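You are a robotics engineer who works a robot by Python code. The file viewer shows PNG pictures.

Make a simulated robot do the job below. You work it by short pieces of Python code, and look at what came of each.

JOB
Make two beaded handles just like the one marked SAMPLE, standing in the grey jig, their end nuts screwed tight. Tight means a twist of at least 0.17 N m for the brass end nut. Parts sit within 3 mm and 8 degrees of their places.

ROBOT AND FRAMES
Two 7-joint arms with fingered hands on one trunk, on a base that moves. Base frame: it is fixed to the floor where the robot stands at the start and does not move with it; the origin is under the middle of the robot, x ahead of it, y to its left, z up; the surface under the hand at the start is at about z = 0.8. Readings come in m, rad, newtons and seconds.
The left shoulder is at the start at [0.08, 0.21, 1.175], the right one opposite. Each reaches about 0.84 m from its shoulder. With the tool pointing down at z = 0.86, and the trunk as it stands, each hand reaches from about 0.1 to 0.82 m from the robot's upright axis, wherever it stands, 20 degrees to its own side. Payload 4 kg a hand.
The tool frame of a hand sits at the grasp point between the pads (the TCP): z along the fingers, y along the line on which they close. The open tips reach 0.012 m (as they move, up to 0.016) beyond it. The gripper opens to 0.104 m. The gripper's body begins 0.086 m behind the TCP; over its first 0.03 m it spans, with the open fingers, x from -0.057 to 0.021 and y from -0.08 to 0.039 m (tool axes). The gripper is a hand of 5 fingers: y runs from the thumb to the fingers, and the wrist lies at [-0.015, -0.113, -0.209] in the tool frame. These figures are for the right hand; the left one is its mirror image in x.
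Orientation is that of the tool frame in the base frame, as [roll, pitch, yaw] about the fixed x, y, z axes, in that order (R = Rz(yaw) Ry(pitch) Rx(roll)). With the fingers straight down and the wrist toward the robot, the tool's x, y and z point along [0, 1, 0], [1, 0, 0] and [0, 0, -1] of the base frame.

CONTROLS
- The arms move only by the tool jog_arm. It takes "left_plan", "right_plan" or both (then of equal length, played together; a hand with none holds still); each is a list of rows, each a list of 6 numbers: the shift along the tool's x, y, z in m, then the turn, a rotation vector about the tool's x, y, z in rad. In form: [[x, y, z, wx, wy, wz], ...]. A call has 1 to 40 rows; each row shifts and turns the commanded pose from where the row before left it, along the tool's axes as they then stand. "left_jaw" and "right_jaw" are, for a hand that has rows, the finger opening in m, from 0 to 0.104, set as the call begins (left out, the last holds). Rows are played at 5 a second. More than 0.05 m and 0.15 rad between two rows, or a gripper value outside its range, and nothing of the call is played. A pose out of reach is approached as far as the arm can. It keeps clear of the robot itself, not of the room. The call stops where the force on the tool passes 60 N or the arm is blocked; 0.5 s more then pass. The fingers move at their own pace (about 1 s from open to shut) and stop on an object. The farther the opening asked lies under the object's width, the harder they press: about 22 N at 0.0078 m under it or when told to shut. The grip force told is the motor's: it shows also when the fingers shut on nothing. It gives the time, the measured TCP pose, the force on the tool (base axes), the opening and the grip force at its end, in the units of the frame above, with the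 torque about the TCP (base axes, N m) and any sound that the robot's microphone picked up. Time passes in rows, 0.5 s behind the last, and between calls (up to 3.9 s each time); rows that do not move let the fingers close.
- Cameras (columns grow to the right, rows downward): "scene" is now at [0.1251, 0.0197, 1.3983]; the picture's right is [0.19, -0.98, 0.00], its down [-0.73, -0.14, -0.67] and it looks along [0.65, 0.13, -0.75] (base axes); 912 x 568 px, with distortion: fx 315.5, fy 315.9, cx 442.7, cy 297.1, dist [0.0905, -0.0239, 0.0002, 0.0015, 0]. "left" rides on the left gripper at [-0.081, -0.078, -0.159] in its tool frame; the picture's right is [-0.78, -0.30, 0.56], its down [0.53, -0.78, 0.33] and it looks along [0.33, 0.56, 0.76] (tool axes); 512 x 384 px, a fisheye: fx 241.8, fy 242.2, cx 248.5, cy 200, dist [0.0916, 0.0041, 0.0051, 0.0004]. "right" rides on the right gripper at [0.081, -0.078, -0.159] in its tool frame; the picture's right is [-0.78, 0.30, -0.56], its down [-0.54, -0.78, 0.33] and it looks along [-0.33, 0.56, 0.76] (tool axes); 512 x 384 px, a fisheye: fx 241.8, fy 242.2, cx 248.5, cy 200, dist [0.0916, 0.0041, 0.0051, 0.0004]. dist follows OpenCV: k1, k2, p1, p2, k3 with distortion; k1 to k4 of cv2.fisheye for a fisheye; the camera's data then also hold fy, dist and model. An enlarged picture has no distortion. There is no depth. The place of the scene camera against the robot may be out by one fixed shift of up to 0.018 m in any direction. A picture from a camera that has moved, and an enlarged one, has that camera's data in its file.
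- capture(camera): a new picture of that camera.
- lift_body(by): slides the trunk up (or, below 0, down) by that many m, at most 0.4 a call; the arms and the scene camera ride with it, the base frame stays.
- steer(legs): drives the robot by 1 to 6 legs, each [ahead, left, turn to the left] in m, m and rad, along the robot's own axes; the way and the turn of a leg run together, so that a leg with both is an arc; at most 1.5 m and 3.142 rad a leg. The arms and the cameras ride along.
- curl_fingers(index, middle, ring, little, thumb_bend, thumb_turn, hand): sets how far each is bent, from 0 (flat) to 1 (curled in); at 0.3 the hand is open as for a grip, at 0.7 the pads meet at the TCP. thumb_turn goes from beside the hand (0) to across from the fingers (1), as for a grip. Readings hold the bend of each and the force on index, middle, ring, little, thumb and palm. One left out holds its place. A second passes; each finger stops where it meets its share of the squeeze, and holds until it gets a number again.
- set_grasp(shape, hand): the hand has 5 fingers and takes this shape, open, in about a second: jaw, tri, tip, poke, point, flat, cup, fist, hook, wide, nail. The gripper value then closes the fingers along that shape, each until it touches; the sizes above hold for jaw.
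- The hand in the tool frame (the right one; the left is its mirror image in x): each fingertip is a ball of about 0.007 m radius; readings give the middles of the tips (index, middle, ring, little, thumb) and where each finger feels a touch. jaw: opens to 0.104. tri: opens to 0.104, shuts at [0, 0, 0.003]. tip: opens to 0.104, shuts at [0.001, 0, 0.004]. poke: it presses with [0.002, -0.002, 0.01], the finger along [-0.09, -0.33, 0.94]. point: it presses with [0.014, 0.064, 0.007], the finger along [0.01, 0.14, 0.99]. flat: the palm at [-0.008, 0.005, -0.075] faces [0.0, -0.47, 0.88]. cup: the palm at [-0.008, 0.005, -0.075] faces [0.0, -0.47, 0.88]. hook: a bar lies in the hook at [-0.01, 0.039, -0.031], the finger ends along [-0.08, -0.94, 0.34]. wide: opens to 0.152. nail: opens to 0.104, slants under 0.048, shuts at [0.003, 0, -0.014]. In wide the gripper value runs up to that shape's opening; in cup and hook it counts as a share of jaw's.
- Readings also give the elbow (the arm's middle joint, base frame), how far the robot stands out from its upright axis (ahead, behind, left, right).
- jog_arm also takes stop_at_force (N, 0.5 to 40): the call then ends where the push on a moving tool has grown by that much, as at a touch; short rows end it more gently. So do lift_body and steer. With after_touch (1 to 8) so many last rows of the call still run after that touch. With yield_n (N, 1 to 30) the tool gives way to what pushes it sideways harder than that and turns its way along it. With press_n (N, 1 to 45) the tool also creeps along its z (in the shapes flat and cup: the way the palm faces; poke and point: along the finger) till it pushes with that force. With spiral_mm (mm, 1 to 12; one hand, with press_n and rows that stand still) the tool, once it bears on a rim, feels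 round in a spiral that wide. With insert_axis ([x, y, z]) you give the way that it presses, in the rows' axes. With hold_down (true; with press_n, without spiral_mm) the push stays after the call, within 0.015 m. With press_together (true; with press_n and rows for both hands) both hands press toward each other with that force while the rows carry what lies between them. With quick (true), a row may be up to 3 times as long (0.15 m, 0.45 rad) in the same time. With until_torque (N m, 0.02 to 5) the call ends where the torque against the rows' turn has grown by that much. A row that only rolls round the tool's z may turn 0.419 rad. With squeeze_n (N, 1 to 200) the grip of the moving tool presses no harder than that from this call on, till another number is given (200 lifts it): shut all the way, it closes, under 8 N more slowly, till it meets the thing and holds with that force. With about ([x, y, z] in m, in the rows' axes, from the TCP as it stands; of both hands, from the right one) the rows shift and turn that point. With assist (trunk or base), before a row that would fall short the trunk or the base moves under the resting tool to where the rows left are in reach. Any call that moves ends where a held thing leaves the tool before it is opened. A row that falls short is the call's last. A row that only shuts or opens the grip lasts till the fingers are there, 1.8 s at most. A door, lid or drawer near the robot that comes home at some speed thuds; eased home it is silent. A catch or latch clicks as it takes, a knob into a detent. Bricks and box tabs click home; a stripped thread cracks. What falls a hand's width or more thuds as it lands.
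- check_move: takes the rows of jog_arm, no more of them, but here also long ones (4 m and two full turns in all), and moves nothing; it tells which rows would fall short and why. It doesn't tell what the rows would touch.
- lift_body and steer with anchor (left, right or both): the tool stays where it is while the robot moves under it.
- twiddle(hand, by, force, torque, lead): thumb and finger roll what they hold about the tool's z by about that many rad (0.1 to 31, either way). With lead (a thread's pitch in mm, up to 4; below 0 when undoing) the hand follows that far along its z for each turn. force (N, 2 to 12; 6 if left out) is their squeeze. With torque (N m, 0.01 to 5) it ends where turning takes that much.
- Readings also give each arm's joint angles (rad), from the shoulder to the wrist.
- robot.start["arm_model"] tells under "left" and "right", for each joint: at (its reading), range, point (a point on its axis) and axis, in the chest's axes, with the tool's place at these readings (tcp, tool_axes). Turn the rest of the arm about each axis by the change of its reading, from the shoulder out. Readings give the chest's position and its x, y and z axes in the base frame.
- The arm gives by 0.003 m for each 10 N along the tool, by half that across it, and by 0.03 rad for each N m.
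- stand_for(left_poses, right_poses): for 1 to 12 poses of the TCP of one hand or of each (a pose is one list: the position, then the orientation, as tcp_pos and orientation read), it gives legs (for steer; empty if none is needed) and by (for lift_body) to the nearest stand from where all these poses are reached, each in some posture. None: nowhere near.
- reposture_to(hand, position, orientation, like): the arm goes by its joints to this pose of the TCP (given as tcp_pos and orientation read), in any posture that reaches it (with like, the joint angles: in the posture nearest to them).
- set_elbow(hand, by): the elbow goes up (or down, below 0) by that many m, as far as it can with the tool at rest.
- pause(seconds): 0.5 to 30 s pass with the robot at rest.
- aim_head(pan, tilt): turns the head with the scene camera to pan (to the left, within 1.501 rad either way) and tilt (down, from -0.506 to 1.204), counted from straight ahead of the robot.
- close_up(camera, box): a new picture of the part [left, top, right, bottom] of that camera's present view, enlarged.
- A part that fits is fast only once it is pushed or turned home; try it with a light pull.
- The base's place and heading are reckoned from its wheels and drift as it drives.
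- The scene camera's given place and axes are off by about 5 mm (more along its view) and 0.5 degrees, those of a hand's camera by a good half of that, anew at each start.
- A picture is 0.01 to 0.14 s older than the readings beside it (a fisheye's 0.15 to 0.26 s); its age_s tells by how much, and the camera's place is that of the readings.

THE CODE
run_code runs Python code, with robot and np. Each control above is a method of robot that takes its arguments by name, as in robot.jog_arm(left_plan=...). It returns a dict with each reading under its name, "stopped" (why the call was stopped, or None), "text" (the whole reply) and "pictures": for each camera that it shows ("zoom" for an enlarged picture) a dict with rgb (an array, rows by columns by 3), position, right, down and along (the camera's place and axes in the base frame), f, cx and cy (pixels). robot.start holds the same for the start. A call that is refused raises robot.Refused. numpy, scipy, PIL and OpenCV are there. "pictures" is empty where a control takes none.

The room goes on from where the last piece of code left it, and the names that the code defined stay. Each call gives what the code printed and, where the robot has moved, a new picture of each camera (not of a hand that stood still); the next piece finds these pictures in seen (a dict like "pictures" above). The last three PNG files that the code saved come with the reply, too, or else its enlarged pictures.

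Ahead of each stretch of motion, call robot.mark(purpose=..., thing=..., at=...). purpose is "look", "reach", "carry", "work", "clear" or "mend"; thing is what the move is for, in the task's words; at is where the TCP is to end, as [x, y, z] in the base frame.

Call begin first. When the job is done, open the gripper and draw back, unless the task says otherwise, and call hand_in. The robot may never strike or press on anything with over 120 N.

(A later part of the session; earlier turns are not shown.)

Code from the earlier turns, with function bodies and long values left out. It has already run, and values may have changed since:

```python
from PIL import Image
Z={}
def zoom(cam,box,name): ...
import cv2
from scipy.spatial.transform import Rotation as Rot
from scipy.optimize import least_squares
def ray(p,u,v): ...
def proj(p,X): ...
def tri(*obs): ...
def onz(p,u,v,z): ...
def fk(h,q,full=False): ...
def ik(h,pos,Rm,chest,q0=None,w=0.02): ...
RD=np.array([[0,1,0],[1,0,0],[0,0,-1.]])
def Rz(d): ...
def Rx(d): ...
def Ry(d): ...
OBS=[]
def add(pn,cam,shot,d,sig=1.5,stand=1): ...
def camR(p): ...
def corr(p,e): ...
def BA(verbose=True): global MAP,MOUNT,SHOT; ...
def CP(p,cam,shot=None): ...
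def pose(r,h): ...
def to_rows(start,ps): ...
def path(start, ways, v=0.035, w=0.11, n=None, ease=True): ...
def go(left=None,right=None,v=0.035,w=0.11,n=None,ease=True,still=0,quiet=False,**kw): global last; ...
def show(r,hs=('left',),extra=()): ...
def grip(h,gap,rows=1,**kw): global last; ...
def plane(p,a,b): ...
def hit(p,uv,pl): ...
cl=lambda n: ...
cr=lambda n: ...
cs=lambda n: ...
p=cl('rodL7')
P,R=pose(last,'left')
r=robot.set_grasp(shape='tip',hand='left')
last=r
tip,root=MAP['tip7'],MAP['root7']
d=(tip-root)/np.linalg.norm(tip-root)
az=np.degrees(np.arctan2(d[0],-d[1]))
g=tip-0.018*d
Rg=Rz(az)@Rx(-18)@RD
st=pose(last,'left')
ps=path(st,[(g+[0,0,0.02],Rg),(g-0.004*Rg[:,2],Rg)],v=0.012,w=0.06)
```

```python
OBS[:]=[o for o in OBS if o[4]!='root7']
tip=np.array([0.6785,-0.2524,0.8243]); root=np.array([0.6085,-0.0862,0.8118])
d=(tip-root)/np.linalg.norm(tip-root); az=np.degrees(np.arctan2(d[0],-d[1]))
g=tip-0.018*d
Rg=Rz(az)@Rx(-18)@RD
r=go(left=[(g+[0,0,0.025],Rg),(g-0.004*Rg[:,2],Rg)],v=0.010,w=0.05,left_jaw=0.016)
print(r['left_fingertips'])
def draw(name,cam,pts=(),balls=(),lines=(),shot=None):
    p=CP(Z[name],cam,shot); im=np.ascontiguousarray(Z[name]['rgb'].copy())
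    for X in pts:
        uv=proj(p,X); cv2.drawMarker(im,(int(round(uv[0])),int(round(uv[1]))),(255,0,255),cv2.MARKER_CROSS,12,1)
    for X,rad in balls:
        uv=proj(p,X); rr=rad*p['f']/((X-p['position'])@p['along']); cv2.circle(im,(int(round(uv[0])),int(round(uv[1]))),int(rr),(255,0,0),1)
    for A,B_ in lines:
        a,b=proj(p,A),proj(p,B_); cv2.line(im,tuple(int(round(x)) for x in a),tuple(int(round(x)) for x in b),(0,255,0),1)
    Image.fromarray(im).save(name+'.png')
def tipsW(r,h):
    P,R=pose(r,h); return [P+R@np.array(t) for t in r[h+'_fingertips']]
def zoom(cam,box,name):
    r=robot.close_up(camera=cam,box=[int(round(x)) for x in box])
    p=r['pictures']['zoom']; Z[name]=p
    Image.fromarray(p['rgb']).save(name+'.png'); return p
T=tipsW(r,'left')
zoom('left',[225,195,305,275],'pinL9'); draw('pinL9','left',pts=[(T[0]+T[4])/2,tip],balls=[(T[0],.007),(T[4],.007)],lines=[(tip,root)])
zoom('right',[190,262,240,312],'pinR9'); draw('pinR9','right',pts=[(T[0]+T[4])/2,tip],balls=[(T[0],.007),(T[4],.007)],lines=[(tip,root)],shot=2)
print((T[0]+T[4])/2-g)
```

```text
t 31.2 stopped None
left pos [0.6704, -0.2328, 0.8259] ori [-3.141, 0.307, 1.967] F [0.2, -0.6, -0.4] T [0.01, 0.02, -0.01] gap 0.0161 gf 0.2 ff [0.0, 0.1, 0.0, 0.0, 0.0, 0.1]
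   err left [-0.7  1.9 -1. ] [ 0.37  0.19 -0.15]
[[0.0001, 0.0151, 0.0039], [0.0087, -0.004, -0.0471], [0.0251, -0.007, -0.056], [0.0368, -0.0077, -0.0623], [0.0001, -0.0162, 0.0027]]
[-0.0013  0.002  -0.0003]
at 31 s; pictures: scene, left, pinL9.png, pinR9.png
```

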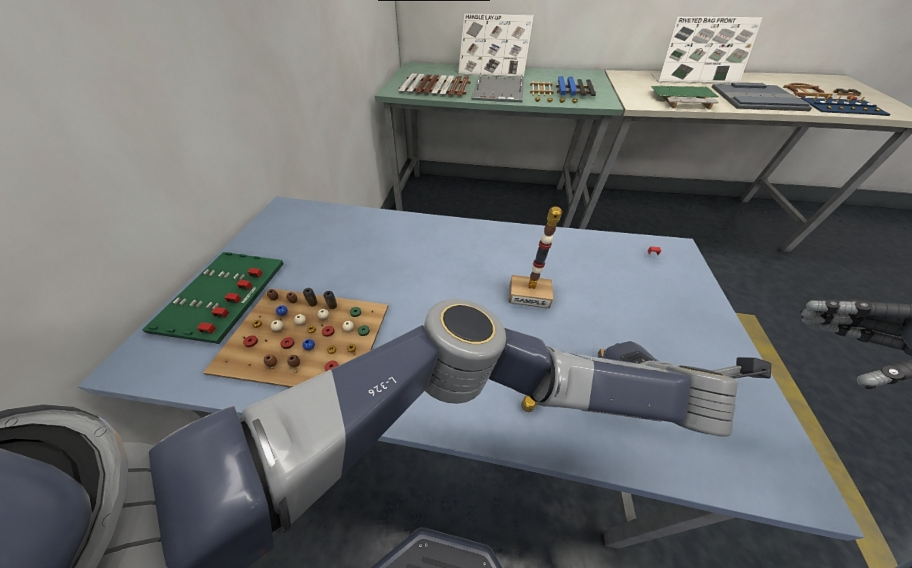

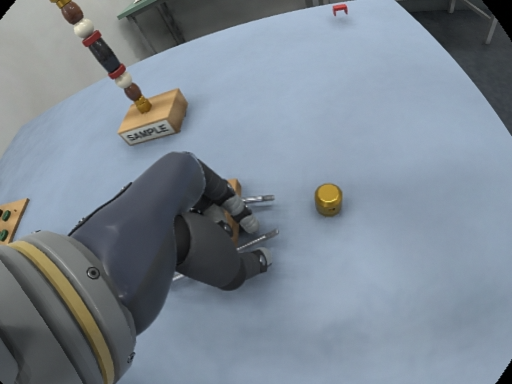

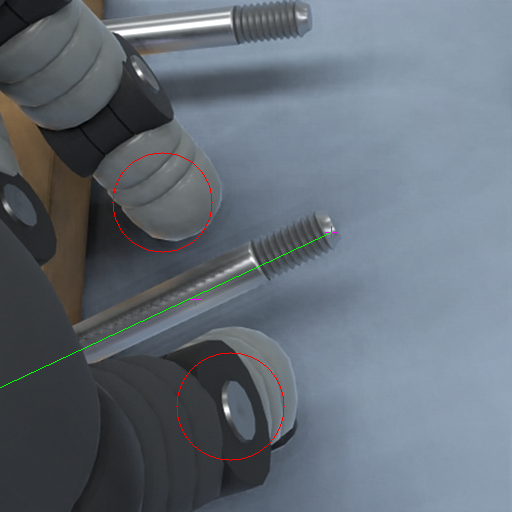

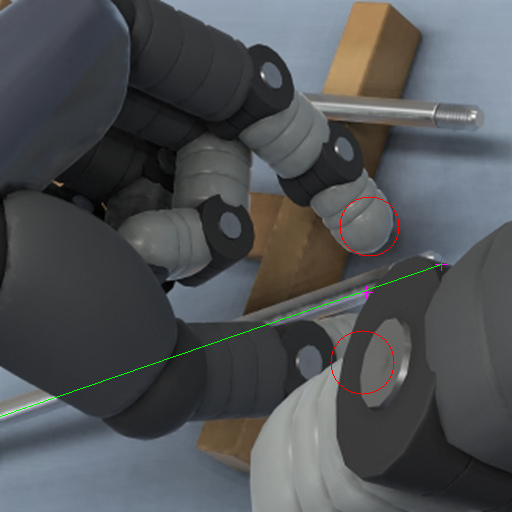

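```python
r=grip('left',0.002,rows=3,squeeze_n=7)
T=tipsW(r,'left')
zoom('left',[225,195,305,275],'pinL10'); draw('pinL10','left',pts=[(T[0]+T[4])/2,tip],lines=[(tip,root)])
zoom('right',[190,262,240,312],'pinR10'); draw('pinR10','right',pts=[(T[0]+T[4])/2,tip],lines=[(tip,root)],shot=2)
```

```text
t 33.1 stopped None
left pos [0.6703, -0.233, 0.8263] ori [-3.141, 0.307, 1.967] F [0.0, 0.0, 0.6] T [0.02, 0.0, 0.01] gap 0.003 gf 7.2 ff [6.7, 0.1, 0.0, 0.0, 6.7, 0.0]
   left_mean force [0.13, 0.11, 0.26]
   left_fingertips [[-0.002, 0.007, 0.0048], [0.0092, -0.0031, -0.056], [0.0236, -0.007, -0.0629], [0.0357, -0.0072, -0.0694], [0.0001, -0.0092, 0.0032]]
   left_touch [[-0.0017, 0.0018, 0.0027], None, None, None, [0.0001, -0.0034, 0.0028]]
   right_mean force [-0.06, 0.01, -0.09]
at 33 s; pictures: scene, left, pinL10.png, pinR10.png
```

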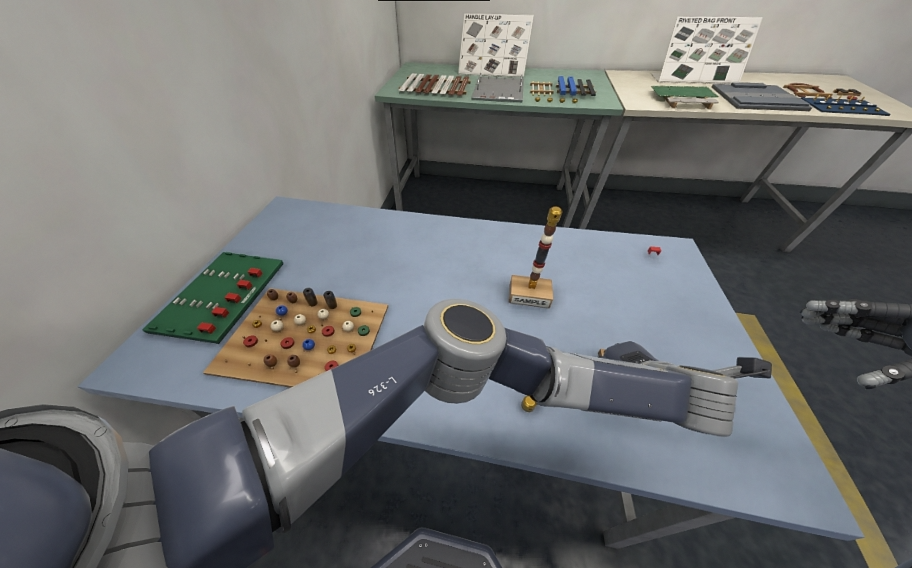

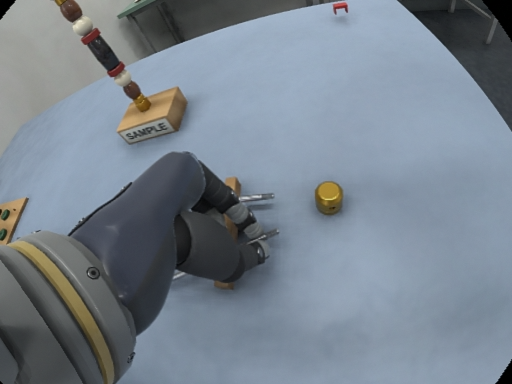

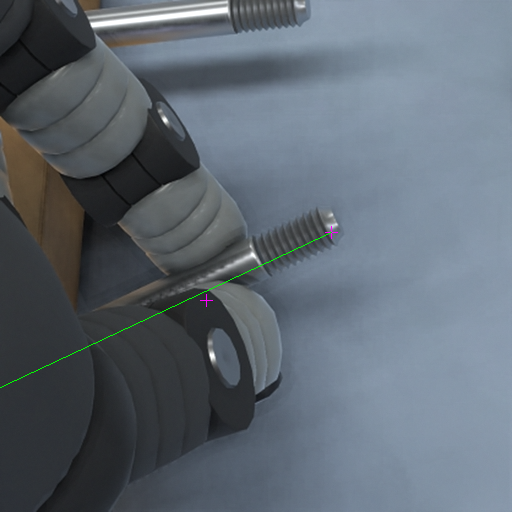

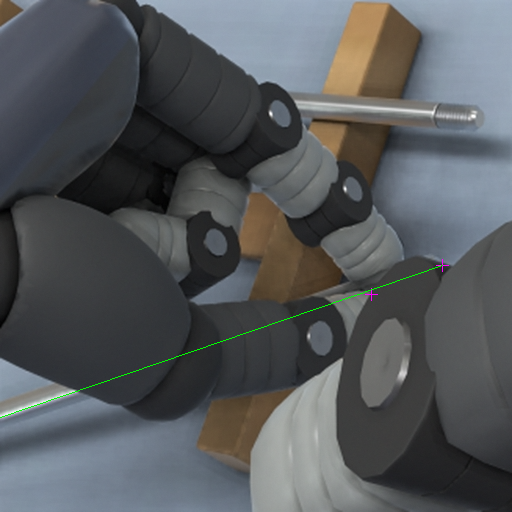

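```python
u=np.array([d[0],d[1],0]); u/=np.linalg.norm(u)
H=root-0.026*d; H[2]=0.802
T=tipsW(last,'left'); pin=(T[0]+T[4])/2
Lp=np.linalg.norm(pin-H); th0=np.degrees(np.arcsin((pin-H)[2]/Lp)); print(H,Lp,th0)
def arcpose(th,drag,tilt,lift=0):
    R=Rz(az)@Rx(tilt)@RD
    c=H+drag*u+Lp*(np.cos(np.radians(th))*u+np.sin(np.radians(th))*np.array([0,0,1]))+[0,0,lift]
    return c-R@np.array([-0.001,-0.001,0.004]),R
robot.mark(purpose='carry',thing='near rod to the left socket of the jig',at=[0.644,0.2,1.0])
ws=[arcpose(th,dr,-18) for th,dr in ((15,0.003),(25,0.007),(35,0.011),(45,0.015))]
r=go(left=ws,v=0.016)
print(r['left_fingertips'])
zoom('right',[130,190,260,345],'rodR11')
```

```text
[ 0.5984 -0.0623  0.802 ] 0.18847912598978223 6.328170642692296
t 35.6 stopped None
left pos [0.6556, -0.1974, 0.9391] ori [3.136, 0.32, 1.964] F [0.1, -0.4, -0.1] T [-0.03, -0.05, 0.0] gap 0.0025 gf 7.5 ff [6.7, 0.0, 0.0, 0.1, 6.7, 0.0]
   left_touch [[0.0001, 0.0018, 0.0029], None, None, None, [0.0002, -0.0043, 0.0029]]
   err left [-0.5 -0.9  0.3] [-0.19 -0.41 -0.21]
[[-0.002, 0.007, 0.0048], [0.0091, -0.0022, -0.0593], [0.0252, -0.0041, -0.0655], [0.0368, -0.0056, -0.0708], [0.0001, -0.0092, 0.0032]]
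at 36 s; pictures: scene, left, rodR11.png
```

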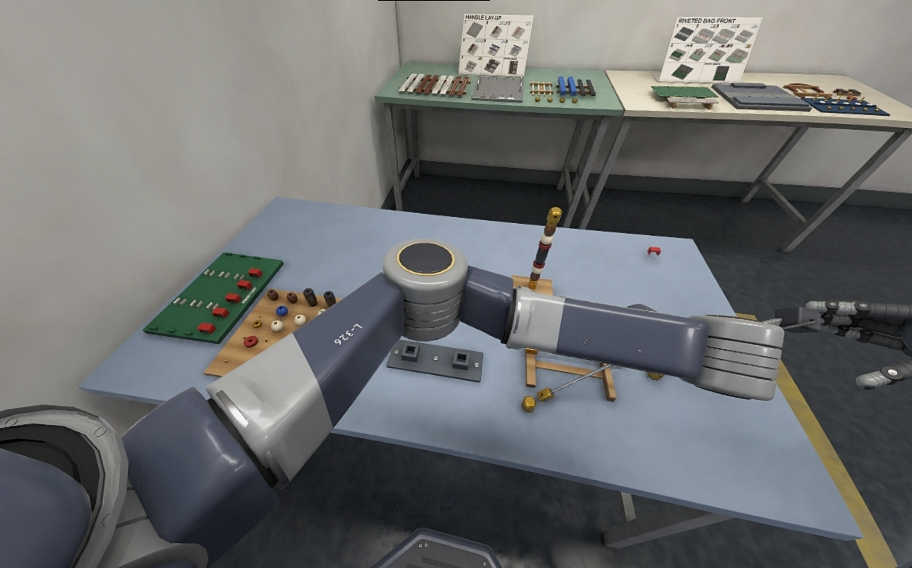

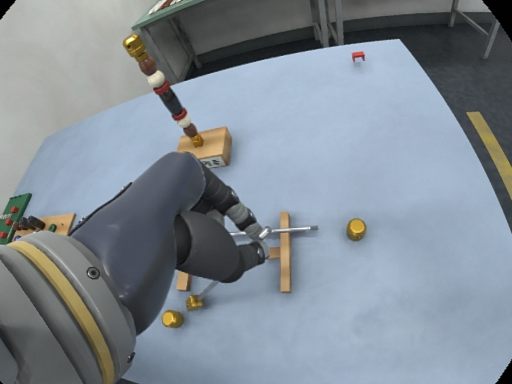

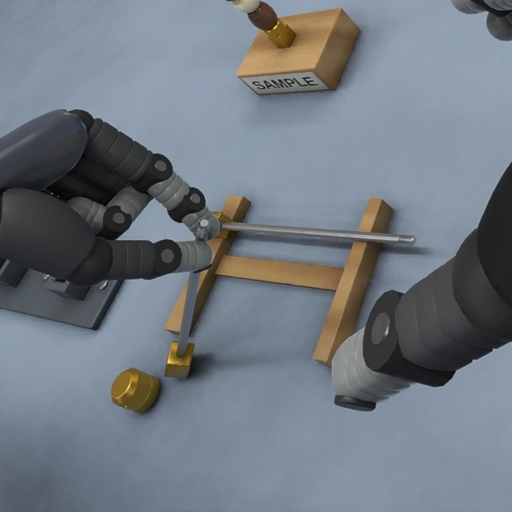

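```python
ws=[arcpose(th,dr,tl,lf) for th,dr,tl,lf in ((57,0.018,-17,0),(69,0.02,-15,0),(80,0.022,-12,0.002),(88,0.024,-10,0.012),(90,0.024,-10,0.05))]
st=pose(last,'left'); print(robot.check_move(left_plan=to_rows(st,path(st,ws,v=0.016)))['text'][:200])
r=go(left=ws,v=0.016)
print(r['left_fingertips'])
zoom('right',[85,170,225,345],'rodR12')
```

```text
every row is in reach
left fingertips at the last pose, as now bent (base frame): [[0.615, -0.081, 1.041], [0.598, -0.065, 1.101], [0.59, -0.05, 1.105], [0.584, -0.038, 1.108], [0.599, -0.085, 1.042]]
t 38.6 stopped None
left pos [0.6082, -0.0813, 1.0452] ori [3.141, 0.176, 1.974] F [0.2, 0.0, -1.1] T [-0.01, 0.03, 0.0] gap 0.0 gf 7.2 ff [6.6, 0.0, 0.0, 0.0, 6.7, 0.1]
   left_touch [[-0.0006, 0.0036, 0.0042], None, None, None, [-0.0004, -0.0028, 0.0031]]
   err left [0.2 1.2 1. ] [-0.06 -0.06  0.27]
[[-0.0005, 0.007, 0.0046], [0.0091, -0.0022, -0.0593], [0.0252, -0.0041, -0.0655], [0.0368, -0.0056, -0.0708], [0.0001, -0.0092, 0.0032]]
at 39 s; pictures: scene, left, rodR12.png
```

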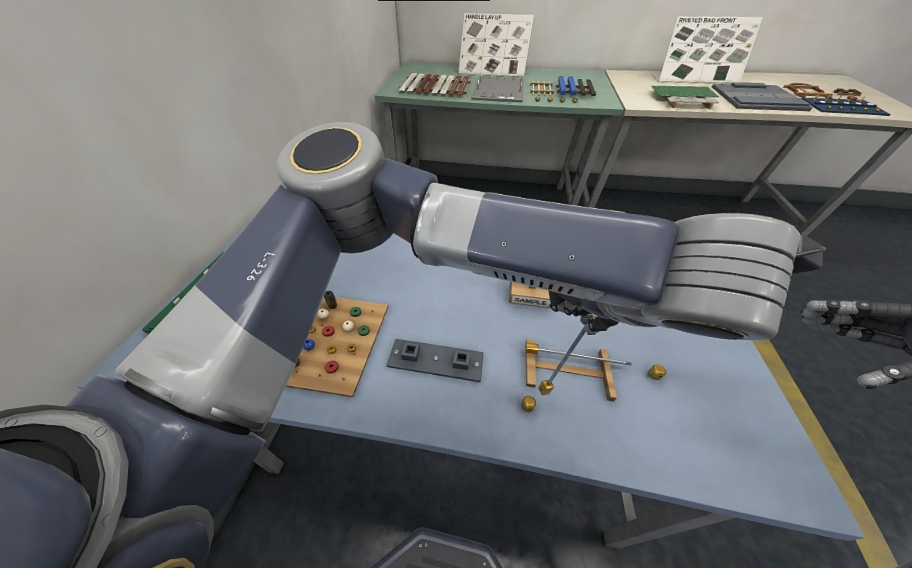

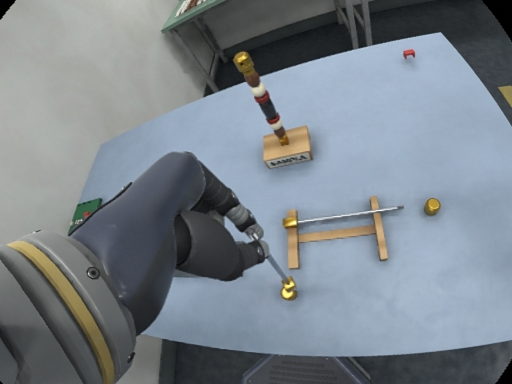

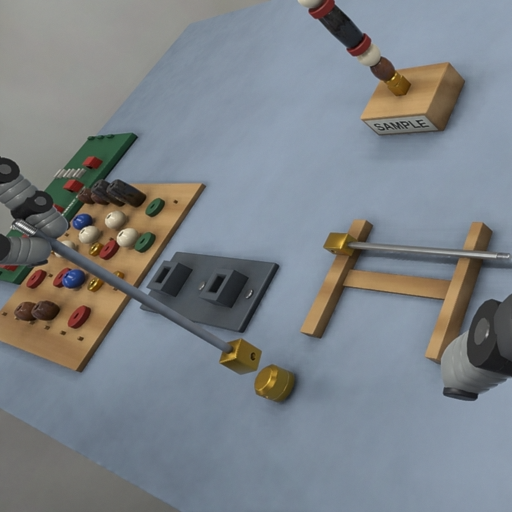

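```python
zoom('scene',[528,368,568,412],'headS12')
zoom('left',[235,215,315,305],'rodL12')
zoom('right',[135,280,180,325],'headR12')
```

```text
at 39 s; pictures: headS12.png, rodL12.png, headR12.png
```

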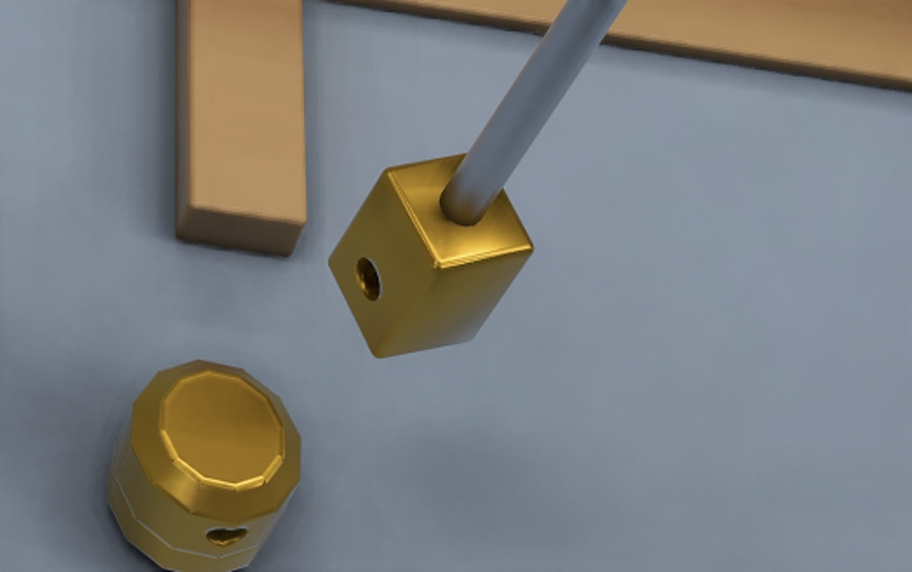

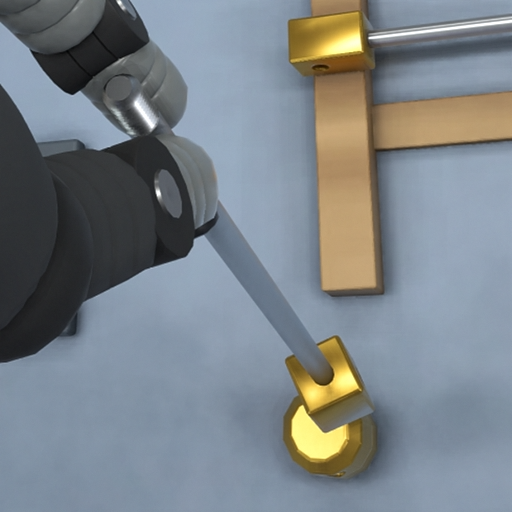

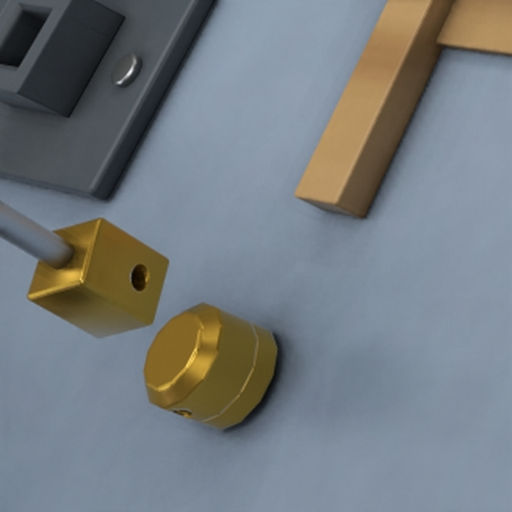

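```python
HW,HL,RL_=0.0078,0.0256,0.1815
def lp(k):
    if k=='tip': return np.array([0,0,RL_])
    if k=='root': return np.zeros(3)
    return np.array([HW*(1 if k[1]=='+' else -1),HW*(1 if k[2]=='+' else -1),0 if k[0]=='t' else -HL])
def fitrod(obs,x0):
    def f(x):
        R=Rot.from_rotvec(x[3:6]).as_matrix(); o=[]
        for p,dd in obs:
            for k,uv in dd.items(): o+=list((proj(p,x[:3]+R@lp(k))-uv))
        return np.array(o)
    s=least_squares(f,x0,loss='soft_l1',f_scale=3,x_scale=0.001); print('res',np.round(s.fun))
    R=Rot.from_rotvec(s.x[3:6]).as_matrix()
    print('root',s.x[:3],'end',s.x[:3]-HL*R[:,2],'axis',R[:,2],'yaw',np.degrees(np.arctan2(R[1,0],R[0,0])))
    return s.x[:3],R
obs=[(cs('headS12'),{'t++':(387,168),'t-+':(438,268),'t--':(534,248),'b++':(329,262),'b-+':(377,358),'b--':(471,341)}),
(cl('rodL12'),{'t++':(286,358),'t+-':(335,335),'t--':(363,389),'t-+':(310,413),'b-+':(324,432),'b--':(373,409),'tip':(119,88)}),
(cr('headR12'),{'t+-':(102,218),'t--':(80,283),'t-+':(28,296),'b+-':(169,261),'b--':(152,323),'b-+':(100,337)}),(cr('rodR12'),{'tip':(18,224)})]
rp,rR=fitrod(obs,np.r_[0.61,-0.08,0.88,0,0,0.4])
P,R=pose(last,'left'); print('in tool',R.T@(rp-P),R.T@(rp+RL_*rR[:,2]-P))
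SL=np.mean([MAP['L'+k] for k in 'abcd'],0); SR=np.mean([MAP['R'+k] for k in 'abcd'],0); print(SL,SR,np.degrees(np.arctan2((SR-SL)[0],(SL-SR)[1])))
```

```text
res [ -4.  -2.  -2.   0.   4.   2.  -7.   2.  -5.   6.   0.   5.  10.  -1.  16.  -3.  14.   0.  11.   2.  14.   2.  18.   1.   0.   0.  -3. -11.  -2.
  -8.  -7.  -5.   2.  -9.   0.  -5.  -4.  -4.  -9.  -7.]
root [ 0.5952 -0.0681  0.8828] end [ 0.593  -0.0655  0.8574] axis [ 0.0878 -0.098   0.9913] yaw 25.68524958358484
in tool [ 0.0454 -0.0068  0.1569] [-0.0083  0.001  -0.0163]
[0.6442 0.2016 0.8281] [0.6478 0.0919 0.8281] 1.8727289584658793
at 39 s; pictures: none, as the robot has not moved
```

```python
P,R=pose(last,'left'); RootT=R.T@(rp-P); RodT=R.T@rR
def rodpose(root,yaw):
    Rh=Rz(yaw)@RodT.T; return np.array(root)-Rh@RootT,Rh
JY=1.87
st=pose(last,'left')
for yaw in (JY-90,JY):
    ws=[rodpose([0.62,0.06,0.885],(25.7+yaw)/2),rodpose([SL[0],SL[1],0.866],yaw)]
    print(ws[-1][0],ws[-1][1][:,2])
    ps=path(st,ws,v=0.025,w=0.1)
    print(len(ps),robot.check_move(left_plan=to_rows(st,ps))['text'][:300])
    q,e,er,mg=ik('left',ws[-1][0],ws[-1][1],np.array(last['chest position']),np.array(last['left_joint angles'])); print(q,e,er,mg,fk('left',q,True)[2][3]+last['chest position'])
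print(last['left_joint angles'])
```

```text
[0.6473 0.2018 1.0295] [-0.2968 -0.0388 -0.9542]
22 every row is in reach
left fingertips at the last pose, as now bent (base frame): [[0.643, 0.195, 1.024], [0.672, 0.206, 1.082], [0.69, 0.208, 1.084], [0.703, 0.209, 1.085], [0.645, 0.211, 1.025]]
[ 0.7308  1.4908 -1.2869  1.2195  2.1414 -1.6847 -0.8885] 7.184597482345279e-06 6.728583163298413e-05 0.3224134773819822 [0.4723 0.4688 1.1455]
[0.644  0.2047 1.0295] [ 0.0388 -0.2968 -0.9542]
14 every row is in reach
left fingertips at the last pose, as now bent (base frame): [[0.65, 0.202, 1.025], [0.639, 0.231, 1.082], [0.637, 0.248, 1.084], [0.636, 0.261, 1.086], [0.634, 0.204, 1.026]]
[ 1.1011  1.4106 -1.2758  2.094   1.1657 -1.2839  1.0487] 4.88703986423912e-06 1.977361763728495e-05 0.4716555338200763 [0.3795 0.5272 1.1213]
[-0.22, 1.792, -1.532, 1.52, 1.145, -1.822, 2.11]
at 39 s; pictures: scene
```

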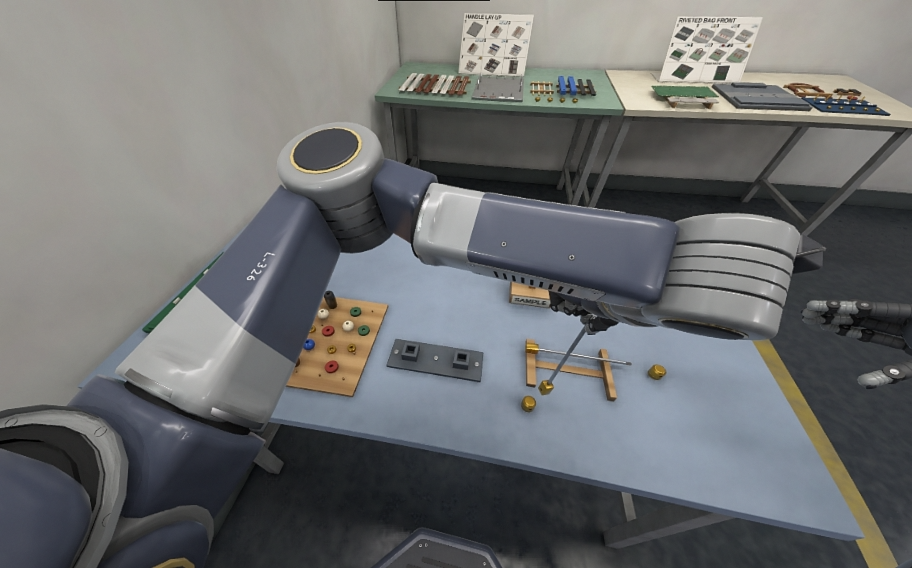

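```python
a=np.array([0.595,-0.068,0.883]); b=np.array([SL[0],SL[1],0.864])
ws=[rodpose(a+(b-a)*s+[0,0,0.012*np.sin(np.pi*s)],25.7+(JY-90-25.7)*s) for s in (0.25,0.5,0.75,1.0)]
r=go(left=ws,v=0.02,w=0.09,still=2)
print(r['left_fingertips'])
def box(cam,X,w,h=None):
    p=robot.capture(camera=cam)['pictures'][cam]; uv=proj(CP(p,cam),X); h=h or w
    H_,W_=p['rgb'].shape[:2]
    l=min(max(uv[0]-w/2,0),W_-1-w); t=min(max(uv[1]-h/2,0),H_-1-h)
    return [l,t,l+w,t+h]
def look(cam,X,w,name,h=None): return zoom(cam,box(cam,X,w,h),name)
X=SL+[0,0,0.012]
look('scene',X,60,'insS',38); look('right',X,30,'insR'); look('left',X,50,'insL')
```

```text
t 44.1 stopped None
left pos [0.6469, 0.2021, 1.0273] ori [3.097, 0.306, -0.02] F [-0.8, 0.3, -0.7] T [0.02, -0.01, 0.0] gap 0.0 gf 7.9 ff [6.5, 0.1, 0.1, 0.0, 6.6, 0.0]
   left_mean force [0.12, 0.23, -0.88]
   left_touch [[-0.001, 0.0029, 0.0039], None, None, None, [-0.0017, -0.0033, 0.0031]]
   right_mean force [0.2, -0.29, -0.32]
   err left [-0.4  0.3 -0.2] [0.02 0.3  0.03]
[[-0.0005, 0.007, 0.0046], [0.0091, -0.0022, -0.0593], [0.0252, -0.0041, -0.0655], [0.0368, -0.0056, -0.0708], [0.0001, -0.0092, 0.0032]]
at 44 s; pictures: scene, left, insS.png, insR.png, insL.png
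```

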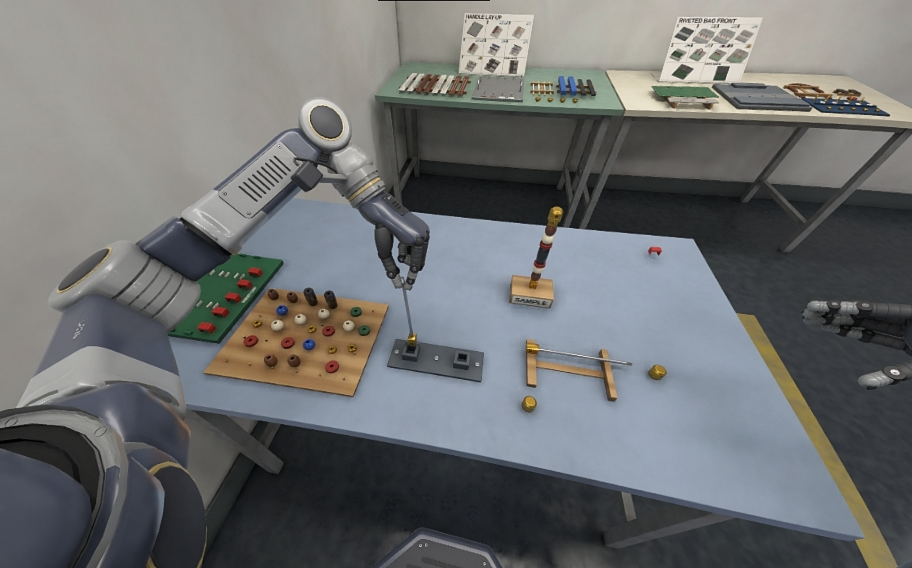

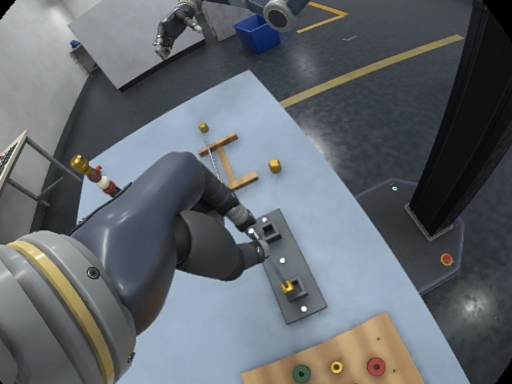

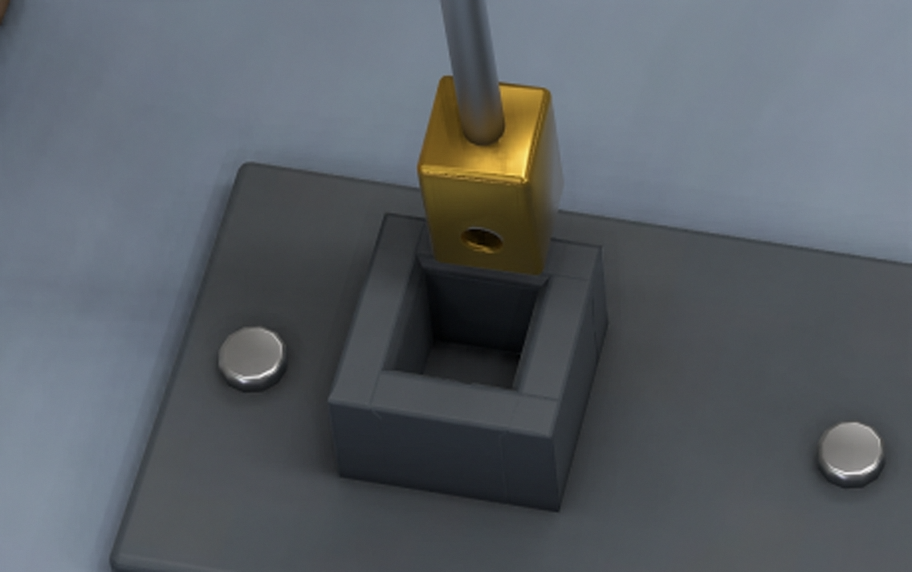

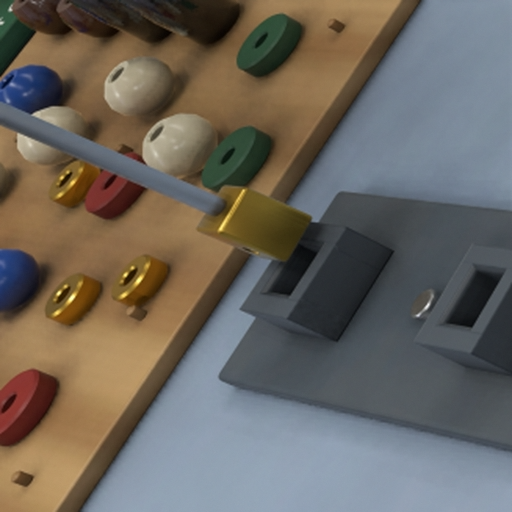

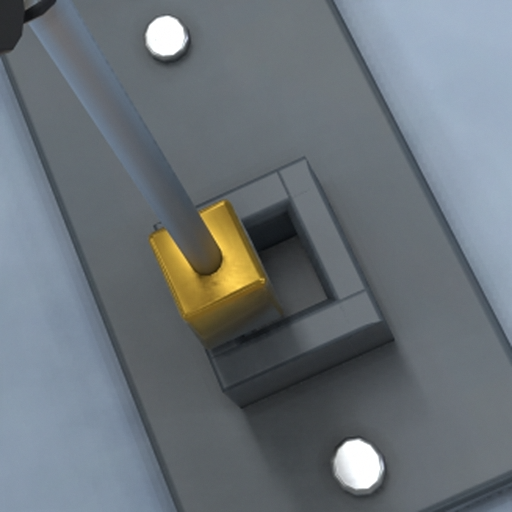

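```python
add('insS','scene',13,dict(La=(386,213),Lb=(601,246),Lc=(553,438),Ld=(329,399),s1=(252,355),s2=(852,450)),sig=2)
add('insR','right',13,dict(Lb=(342,226),Lc=(303,325),Ld=(241,308),s2=(422,303),Ra=(472,244),Rd=(416,340),green1=(261,41),green2=(229,154),brassA=(131,276),brassB=(64,295),whiteB=(158,140),whiteA=(117,74),redB=(9,405),peg2=(332,23),peg1=(17,476)),sig=2)
add('insL','left',13,dict(Lc=(304,156),Ld=(384,320),La=(223,391),Lb=(153,226),s2=(167,37),s1=(359,466)),sig=2)
BA()
SL=np.mean([MAP['L'+k] for k in 'abcd'],0); SR=np.mean([MAP['R'+k] for k in 'abcd'],0); print(SL,SR,[SHOT[(c,13)] for c in ('scene','left','right')])
obs=[(CP(Z['insS'],'scene',13),{'t++':(441,76),'t+-':(551,89),'t--':(528,182),'t-+':(418,168),'b-+':(436,262),'b--':(544,276)}),
(CP(Z['insR'],'right',13),{'t+-':(243,187),'t--':(215,235),'t-+':(197,228),'t++':(224,184),'b+-':(312,219),'b--':(288,263)}),
(CP(Z['insL'],'left',13),{'t+-':(150,235),'t--':(228,200),'t-+':(268,280),'t++':(187,319),'b++':(208,348),'b-+':(284,315)})]
rp,rR=fitrod(obs,np.r_[SL+[0,0,0.036],0,0,0])
T=tipsW(last,'left'); pin=(T[0]+T[4])/2; ax=(pin-rp)/np.linalg.norm(pin-rp); print('pin',pin,'axis',ax,'end-SL',rp-HL*ax-SL)
```

```text
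rms 0.6480666040346376 od [ 0.0007 -0.001  -0.0004]
{'scene': array([-0.0018,  0.0058, -0.0107,  0.0069,  0.0024, -0.0137]), 'left': array([-0.0004,  0.0018, -0.0041,  0.0005, -0.0053, -0.0005]), 'right': array([-0.0021, -0.0009, -0.0072, -0.0022, -0.0011,  0.0045])}
  bad insR Lc [-6.9577 -3.5545]
  bad insR whiteB [-0.4131 -2.6474]
[0.6449 0.2023 0.8278] [0.6483 0.0925 0.8279] [array([ 0.    ,  0.0001,  0.0001, -0.0004, -0.0001, -0.0003]), array([-0.0002, -0.0002,  0.0002,  0.0008, -0.0004,  0.0001]), array([-0.0001,  0.    , -0.0001, -0.0003, -0.0003,  0.0002])]
res [-25.   3. -23.   1. -21.   4. -24.   7. -23.  11. -21.   8.   2. -10.   3. -12.  -3.  -5.  -2.  -6.   2. -11.   0. -10. -20.  -3. -18.  -8. -16.
  -3. -17.  -1. -17.  -3. -15.  -8.]
root [0.6534 0.2032 0.8621] end [0.6545 0.2029 0.8365] axis [-0.0445  0.0136  0.9989] yaw 4.731164405668253
pin [0.6455 0.2031 1.0236] axis [-0.0485 -0.0012  0.9988] end-SL [0.0098 0.001  0.0087]
at 44 s; pictures: none, as the robot has not moved
```

```python
print(tri((obs[0][0],418,168),(obs[1][0],197,228),(obs[2][0],268,280)))
print(tri((obs[0][0],418,168),(obs[1][0],197,228)),tri((obs[1][0],197,228),(obs[2][0],268,280)),tri((obs[0][0],418,168),(obs[2][0],268,280)))
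r=robot.pause(seconds=1.5); last=r; show(r)
look('scene',X,60,'insS2',38); look('right',X,30,'insR2'); look('left',X,50,'insL2')
```

```text
(array([0.6444, 0.2094, 0.8607]), [0.0031, 0.0007, 0.0027])
(array([0.6447, 0.2069, 0.8622]), [0.0014, 0.0014]) (array([0.6434, 0.2112, 0.8594]), [0.0006, 0.0006]) (array([0.6445, 0.2095, 0.8616]), [0.0029, 0.0029])
t 45.6 stopped None
left pos [0.6469, 0.202, 1.0273] ori [3.097, 0.307, -0.019] F [0.0, 0.2, -0.7] T [0.02, 0.03, 0.0] gap 0.0 gf 7.1 ff [6.7, 0.0, 0.0, 0.1, 6.7, 0.0]
   left_mean force [-0.02, 0.06, -0.79]
   left_touch [[-0.0009, 0.003, 0.0043], None, None, None, [-0.0013, -0.0037, 0.0038]]
   right_mean force [0.27, 0.11, -0.02]
at 46 s; pictures: scene, insS2.png, insR2.png, insL2.png
```

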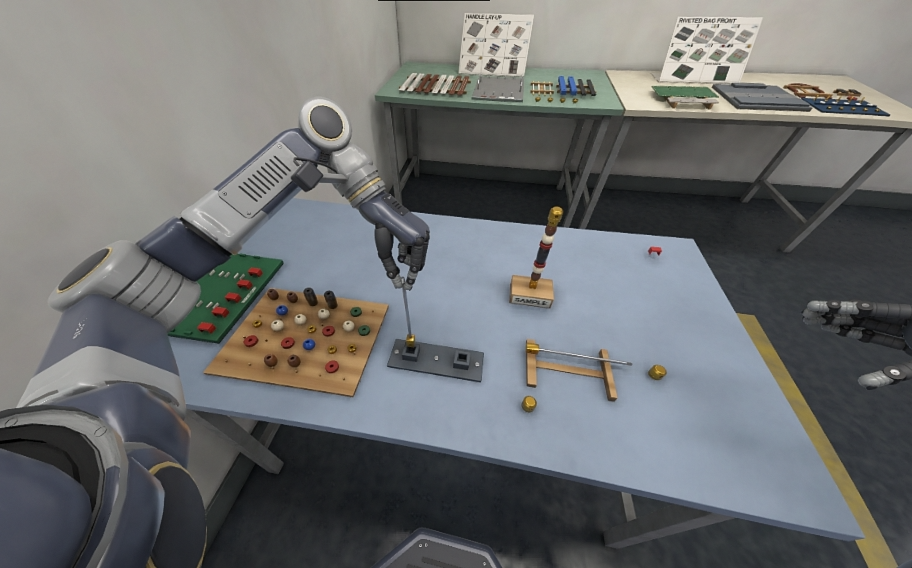

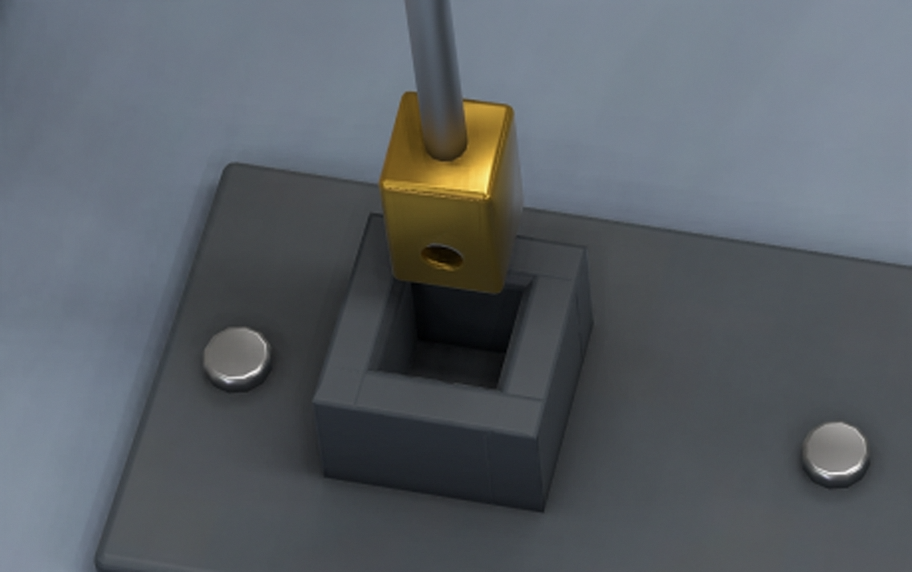

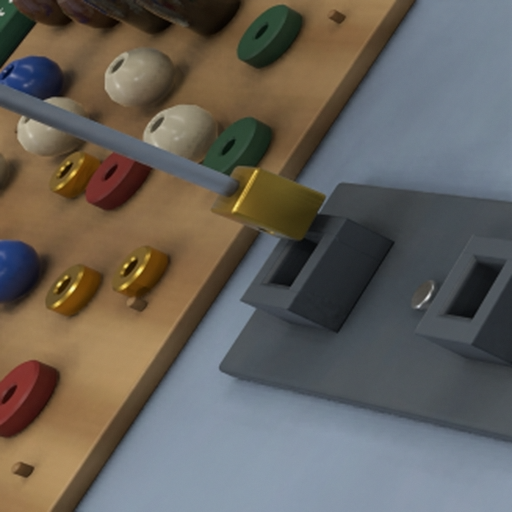

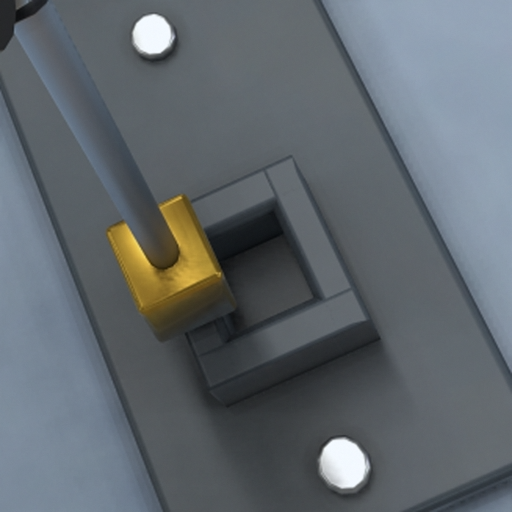

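```python
def brass(im):
    hsv=cv2.cvtColor(im,cv2.COLOR_RGB2HSV); m=((hsv[...,0]>12)&(hsv[...,0]<35)&(hsv[...,1]>110)).astype(np.uint8)
    m=cv2.morphologyEx(m,cv2.MORPH_CLOSE,np.ones((9,9),np.uint8))
    n,lab,stt,cen=cv2.connectedComponentsWithStats(m); i=1+np.argmax(stt[1:,4]); return stt[i,:4]
bS=box('scene',X,50,36); bL=box('left',X,50)
def sample():
    o=[]
    for cam,b in (('scene',bS),('left',bL)):
        p=robot.close_up(camera=cam,box=[int(round(x)) for x in b])['pictures']['zoom']; s=brass(p['rgb'])
        o+=list((onz(CP(p,cam),s[0]+s[2]/2,s[1]+s[3]/2,0.849)-SL)[:2]*1000)
    return np.round(o,1)
print(last['clock'],sample())
for k in range(5):
    r=robot.pause(seconds=0.5); last=r; print(r['clock'],sample())
```

```text
45.6 [ 8.   1.6 12.9 -1.8]
46.1 [10.3  1.5 10.  -1.2]
46.6 [ 7.9  1.4  8.  -0.3]
47.1 [ 5.8  1.  10.1 -0.1]
47.6 [ 6.4  0.7 11.9 -0.2]
48.2 [ 8.9  0.5 11.3 -0.2]
at 48 s; pictures: scene, 134_zoom.png, 136_zoom.png, 137_zoom.png
```

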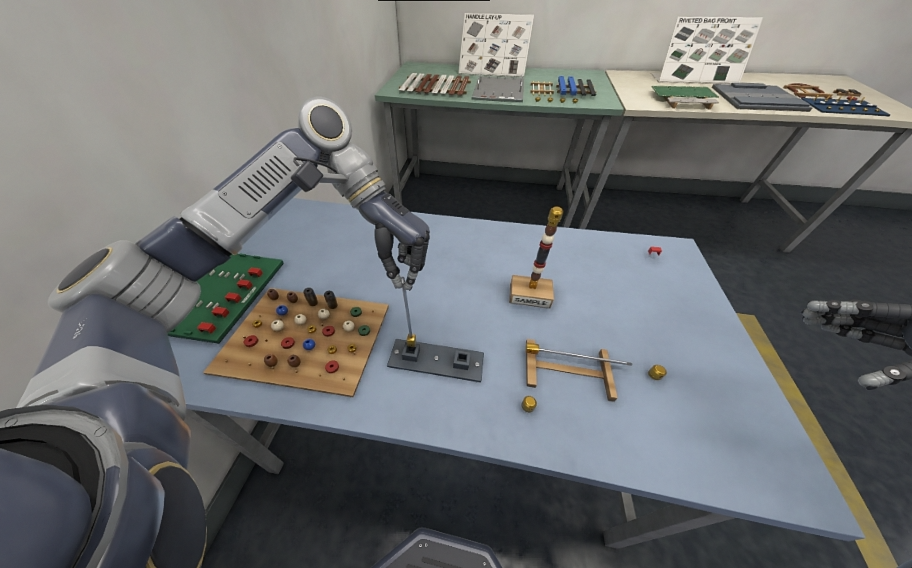

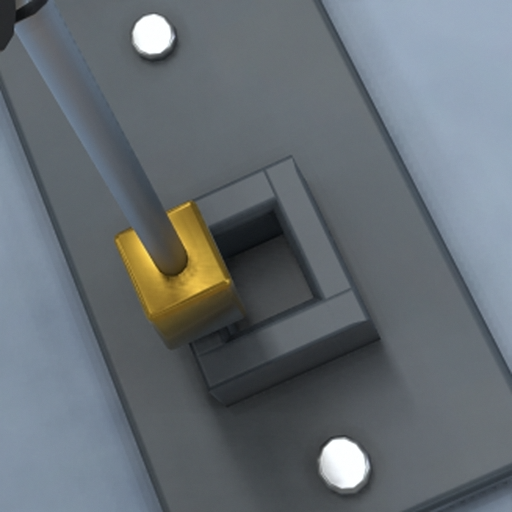

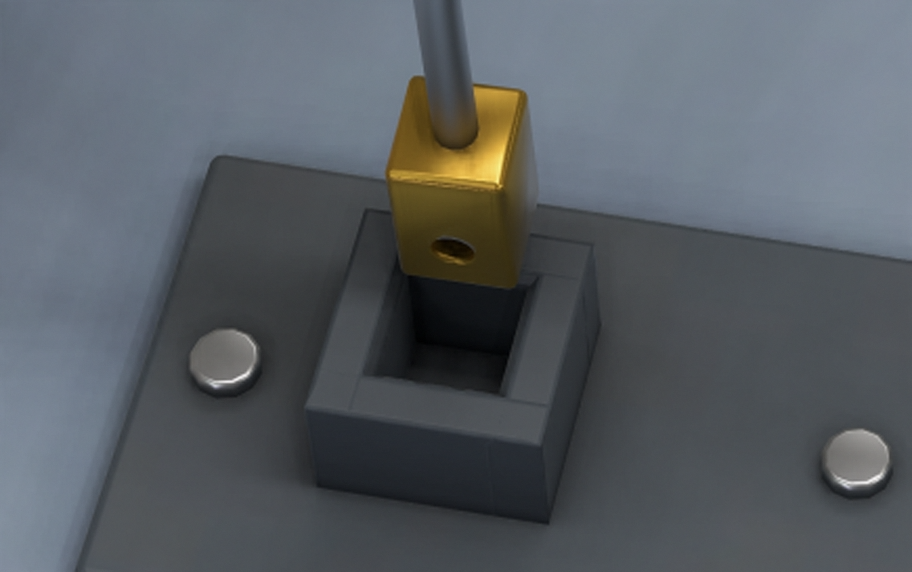

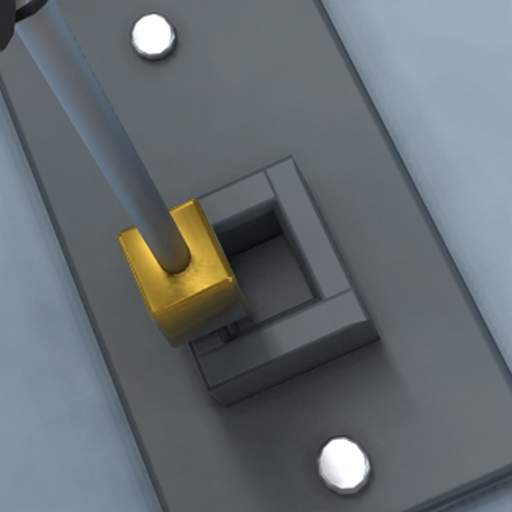

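```python
P,R=pose(last,'left')
r=go(left=[(P+[-0.008,-0.0003,-0.0045],R)],n=7,still=4)
look('scene',X,50,'insS3',36); look('right',X,30,'insR3'); look('left',X,50,'insL3')
bS=box('scene',X,50,36); bL=box('left',X,50); print(sample())
```

```text
t 50.4 stopped None
left pos [0.6388, 0.2012, 1.0233] ori [3.097, 0.307, -0.019] F [0.9, -0.5, -1.7] T [-0.01, 0.01, 0.01] gap 0.0 gf 6.3 ff [6.6, 0.0, 0.0, 0.0, 6.6, 0.0]
   left_mean force [-0.23, 0.15, -0.67]
   left_touch [[-0.001, 0.0032, 0.0036], None, None, None, [-0.0015, -0.0031, 0.0037]]
   right_mean force [0.27, 0.0, 0.09]
   err left [-0.1 -0.5  0.5] [0. 0. 0.]
[-4.4 -0.4 -1.8 -0.3]
at 50 s; pictures: scene, left, insS3.png, insR3.png, insL3.png
```

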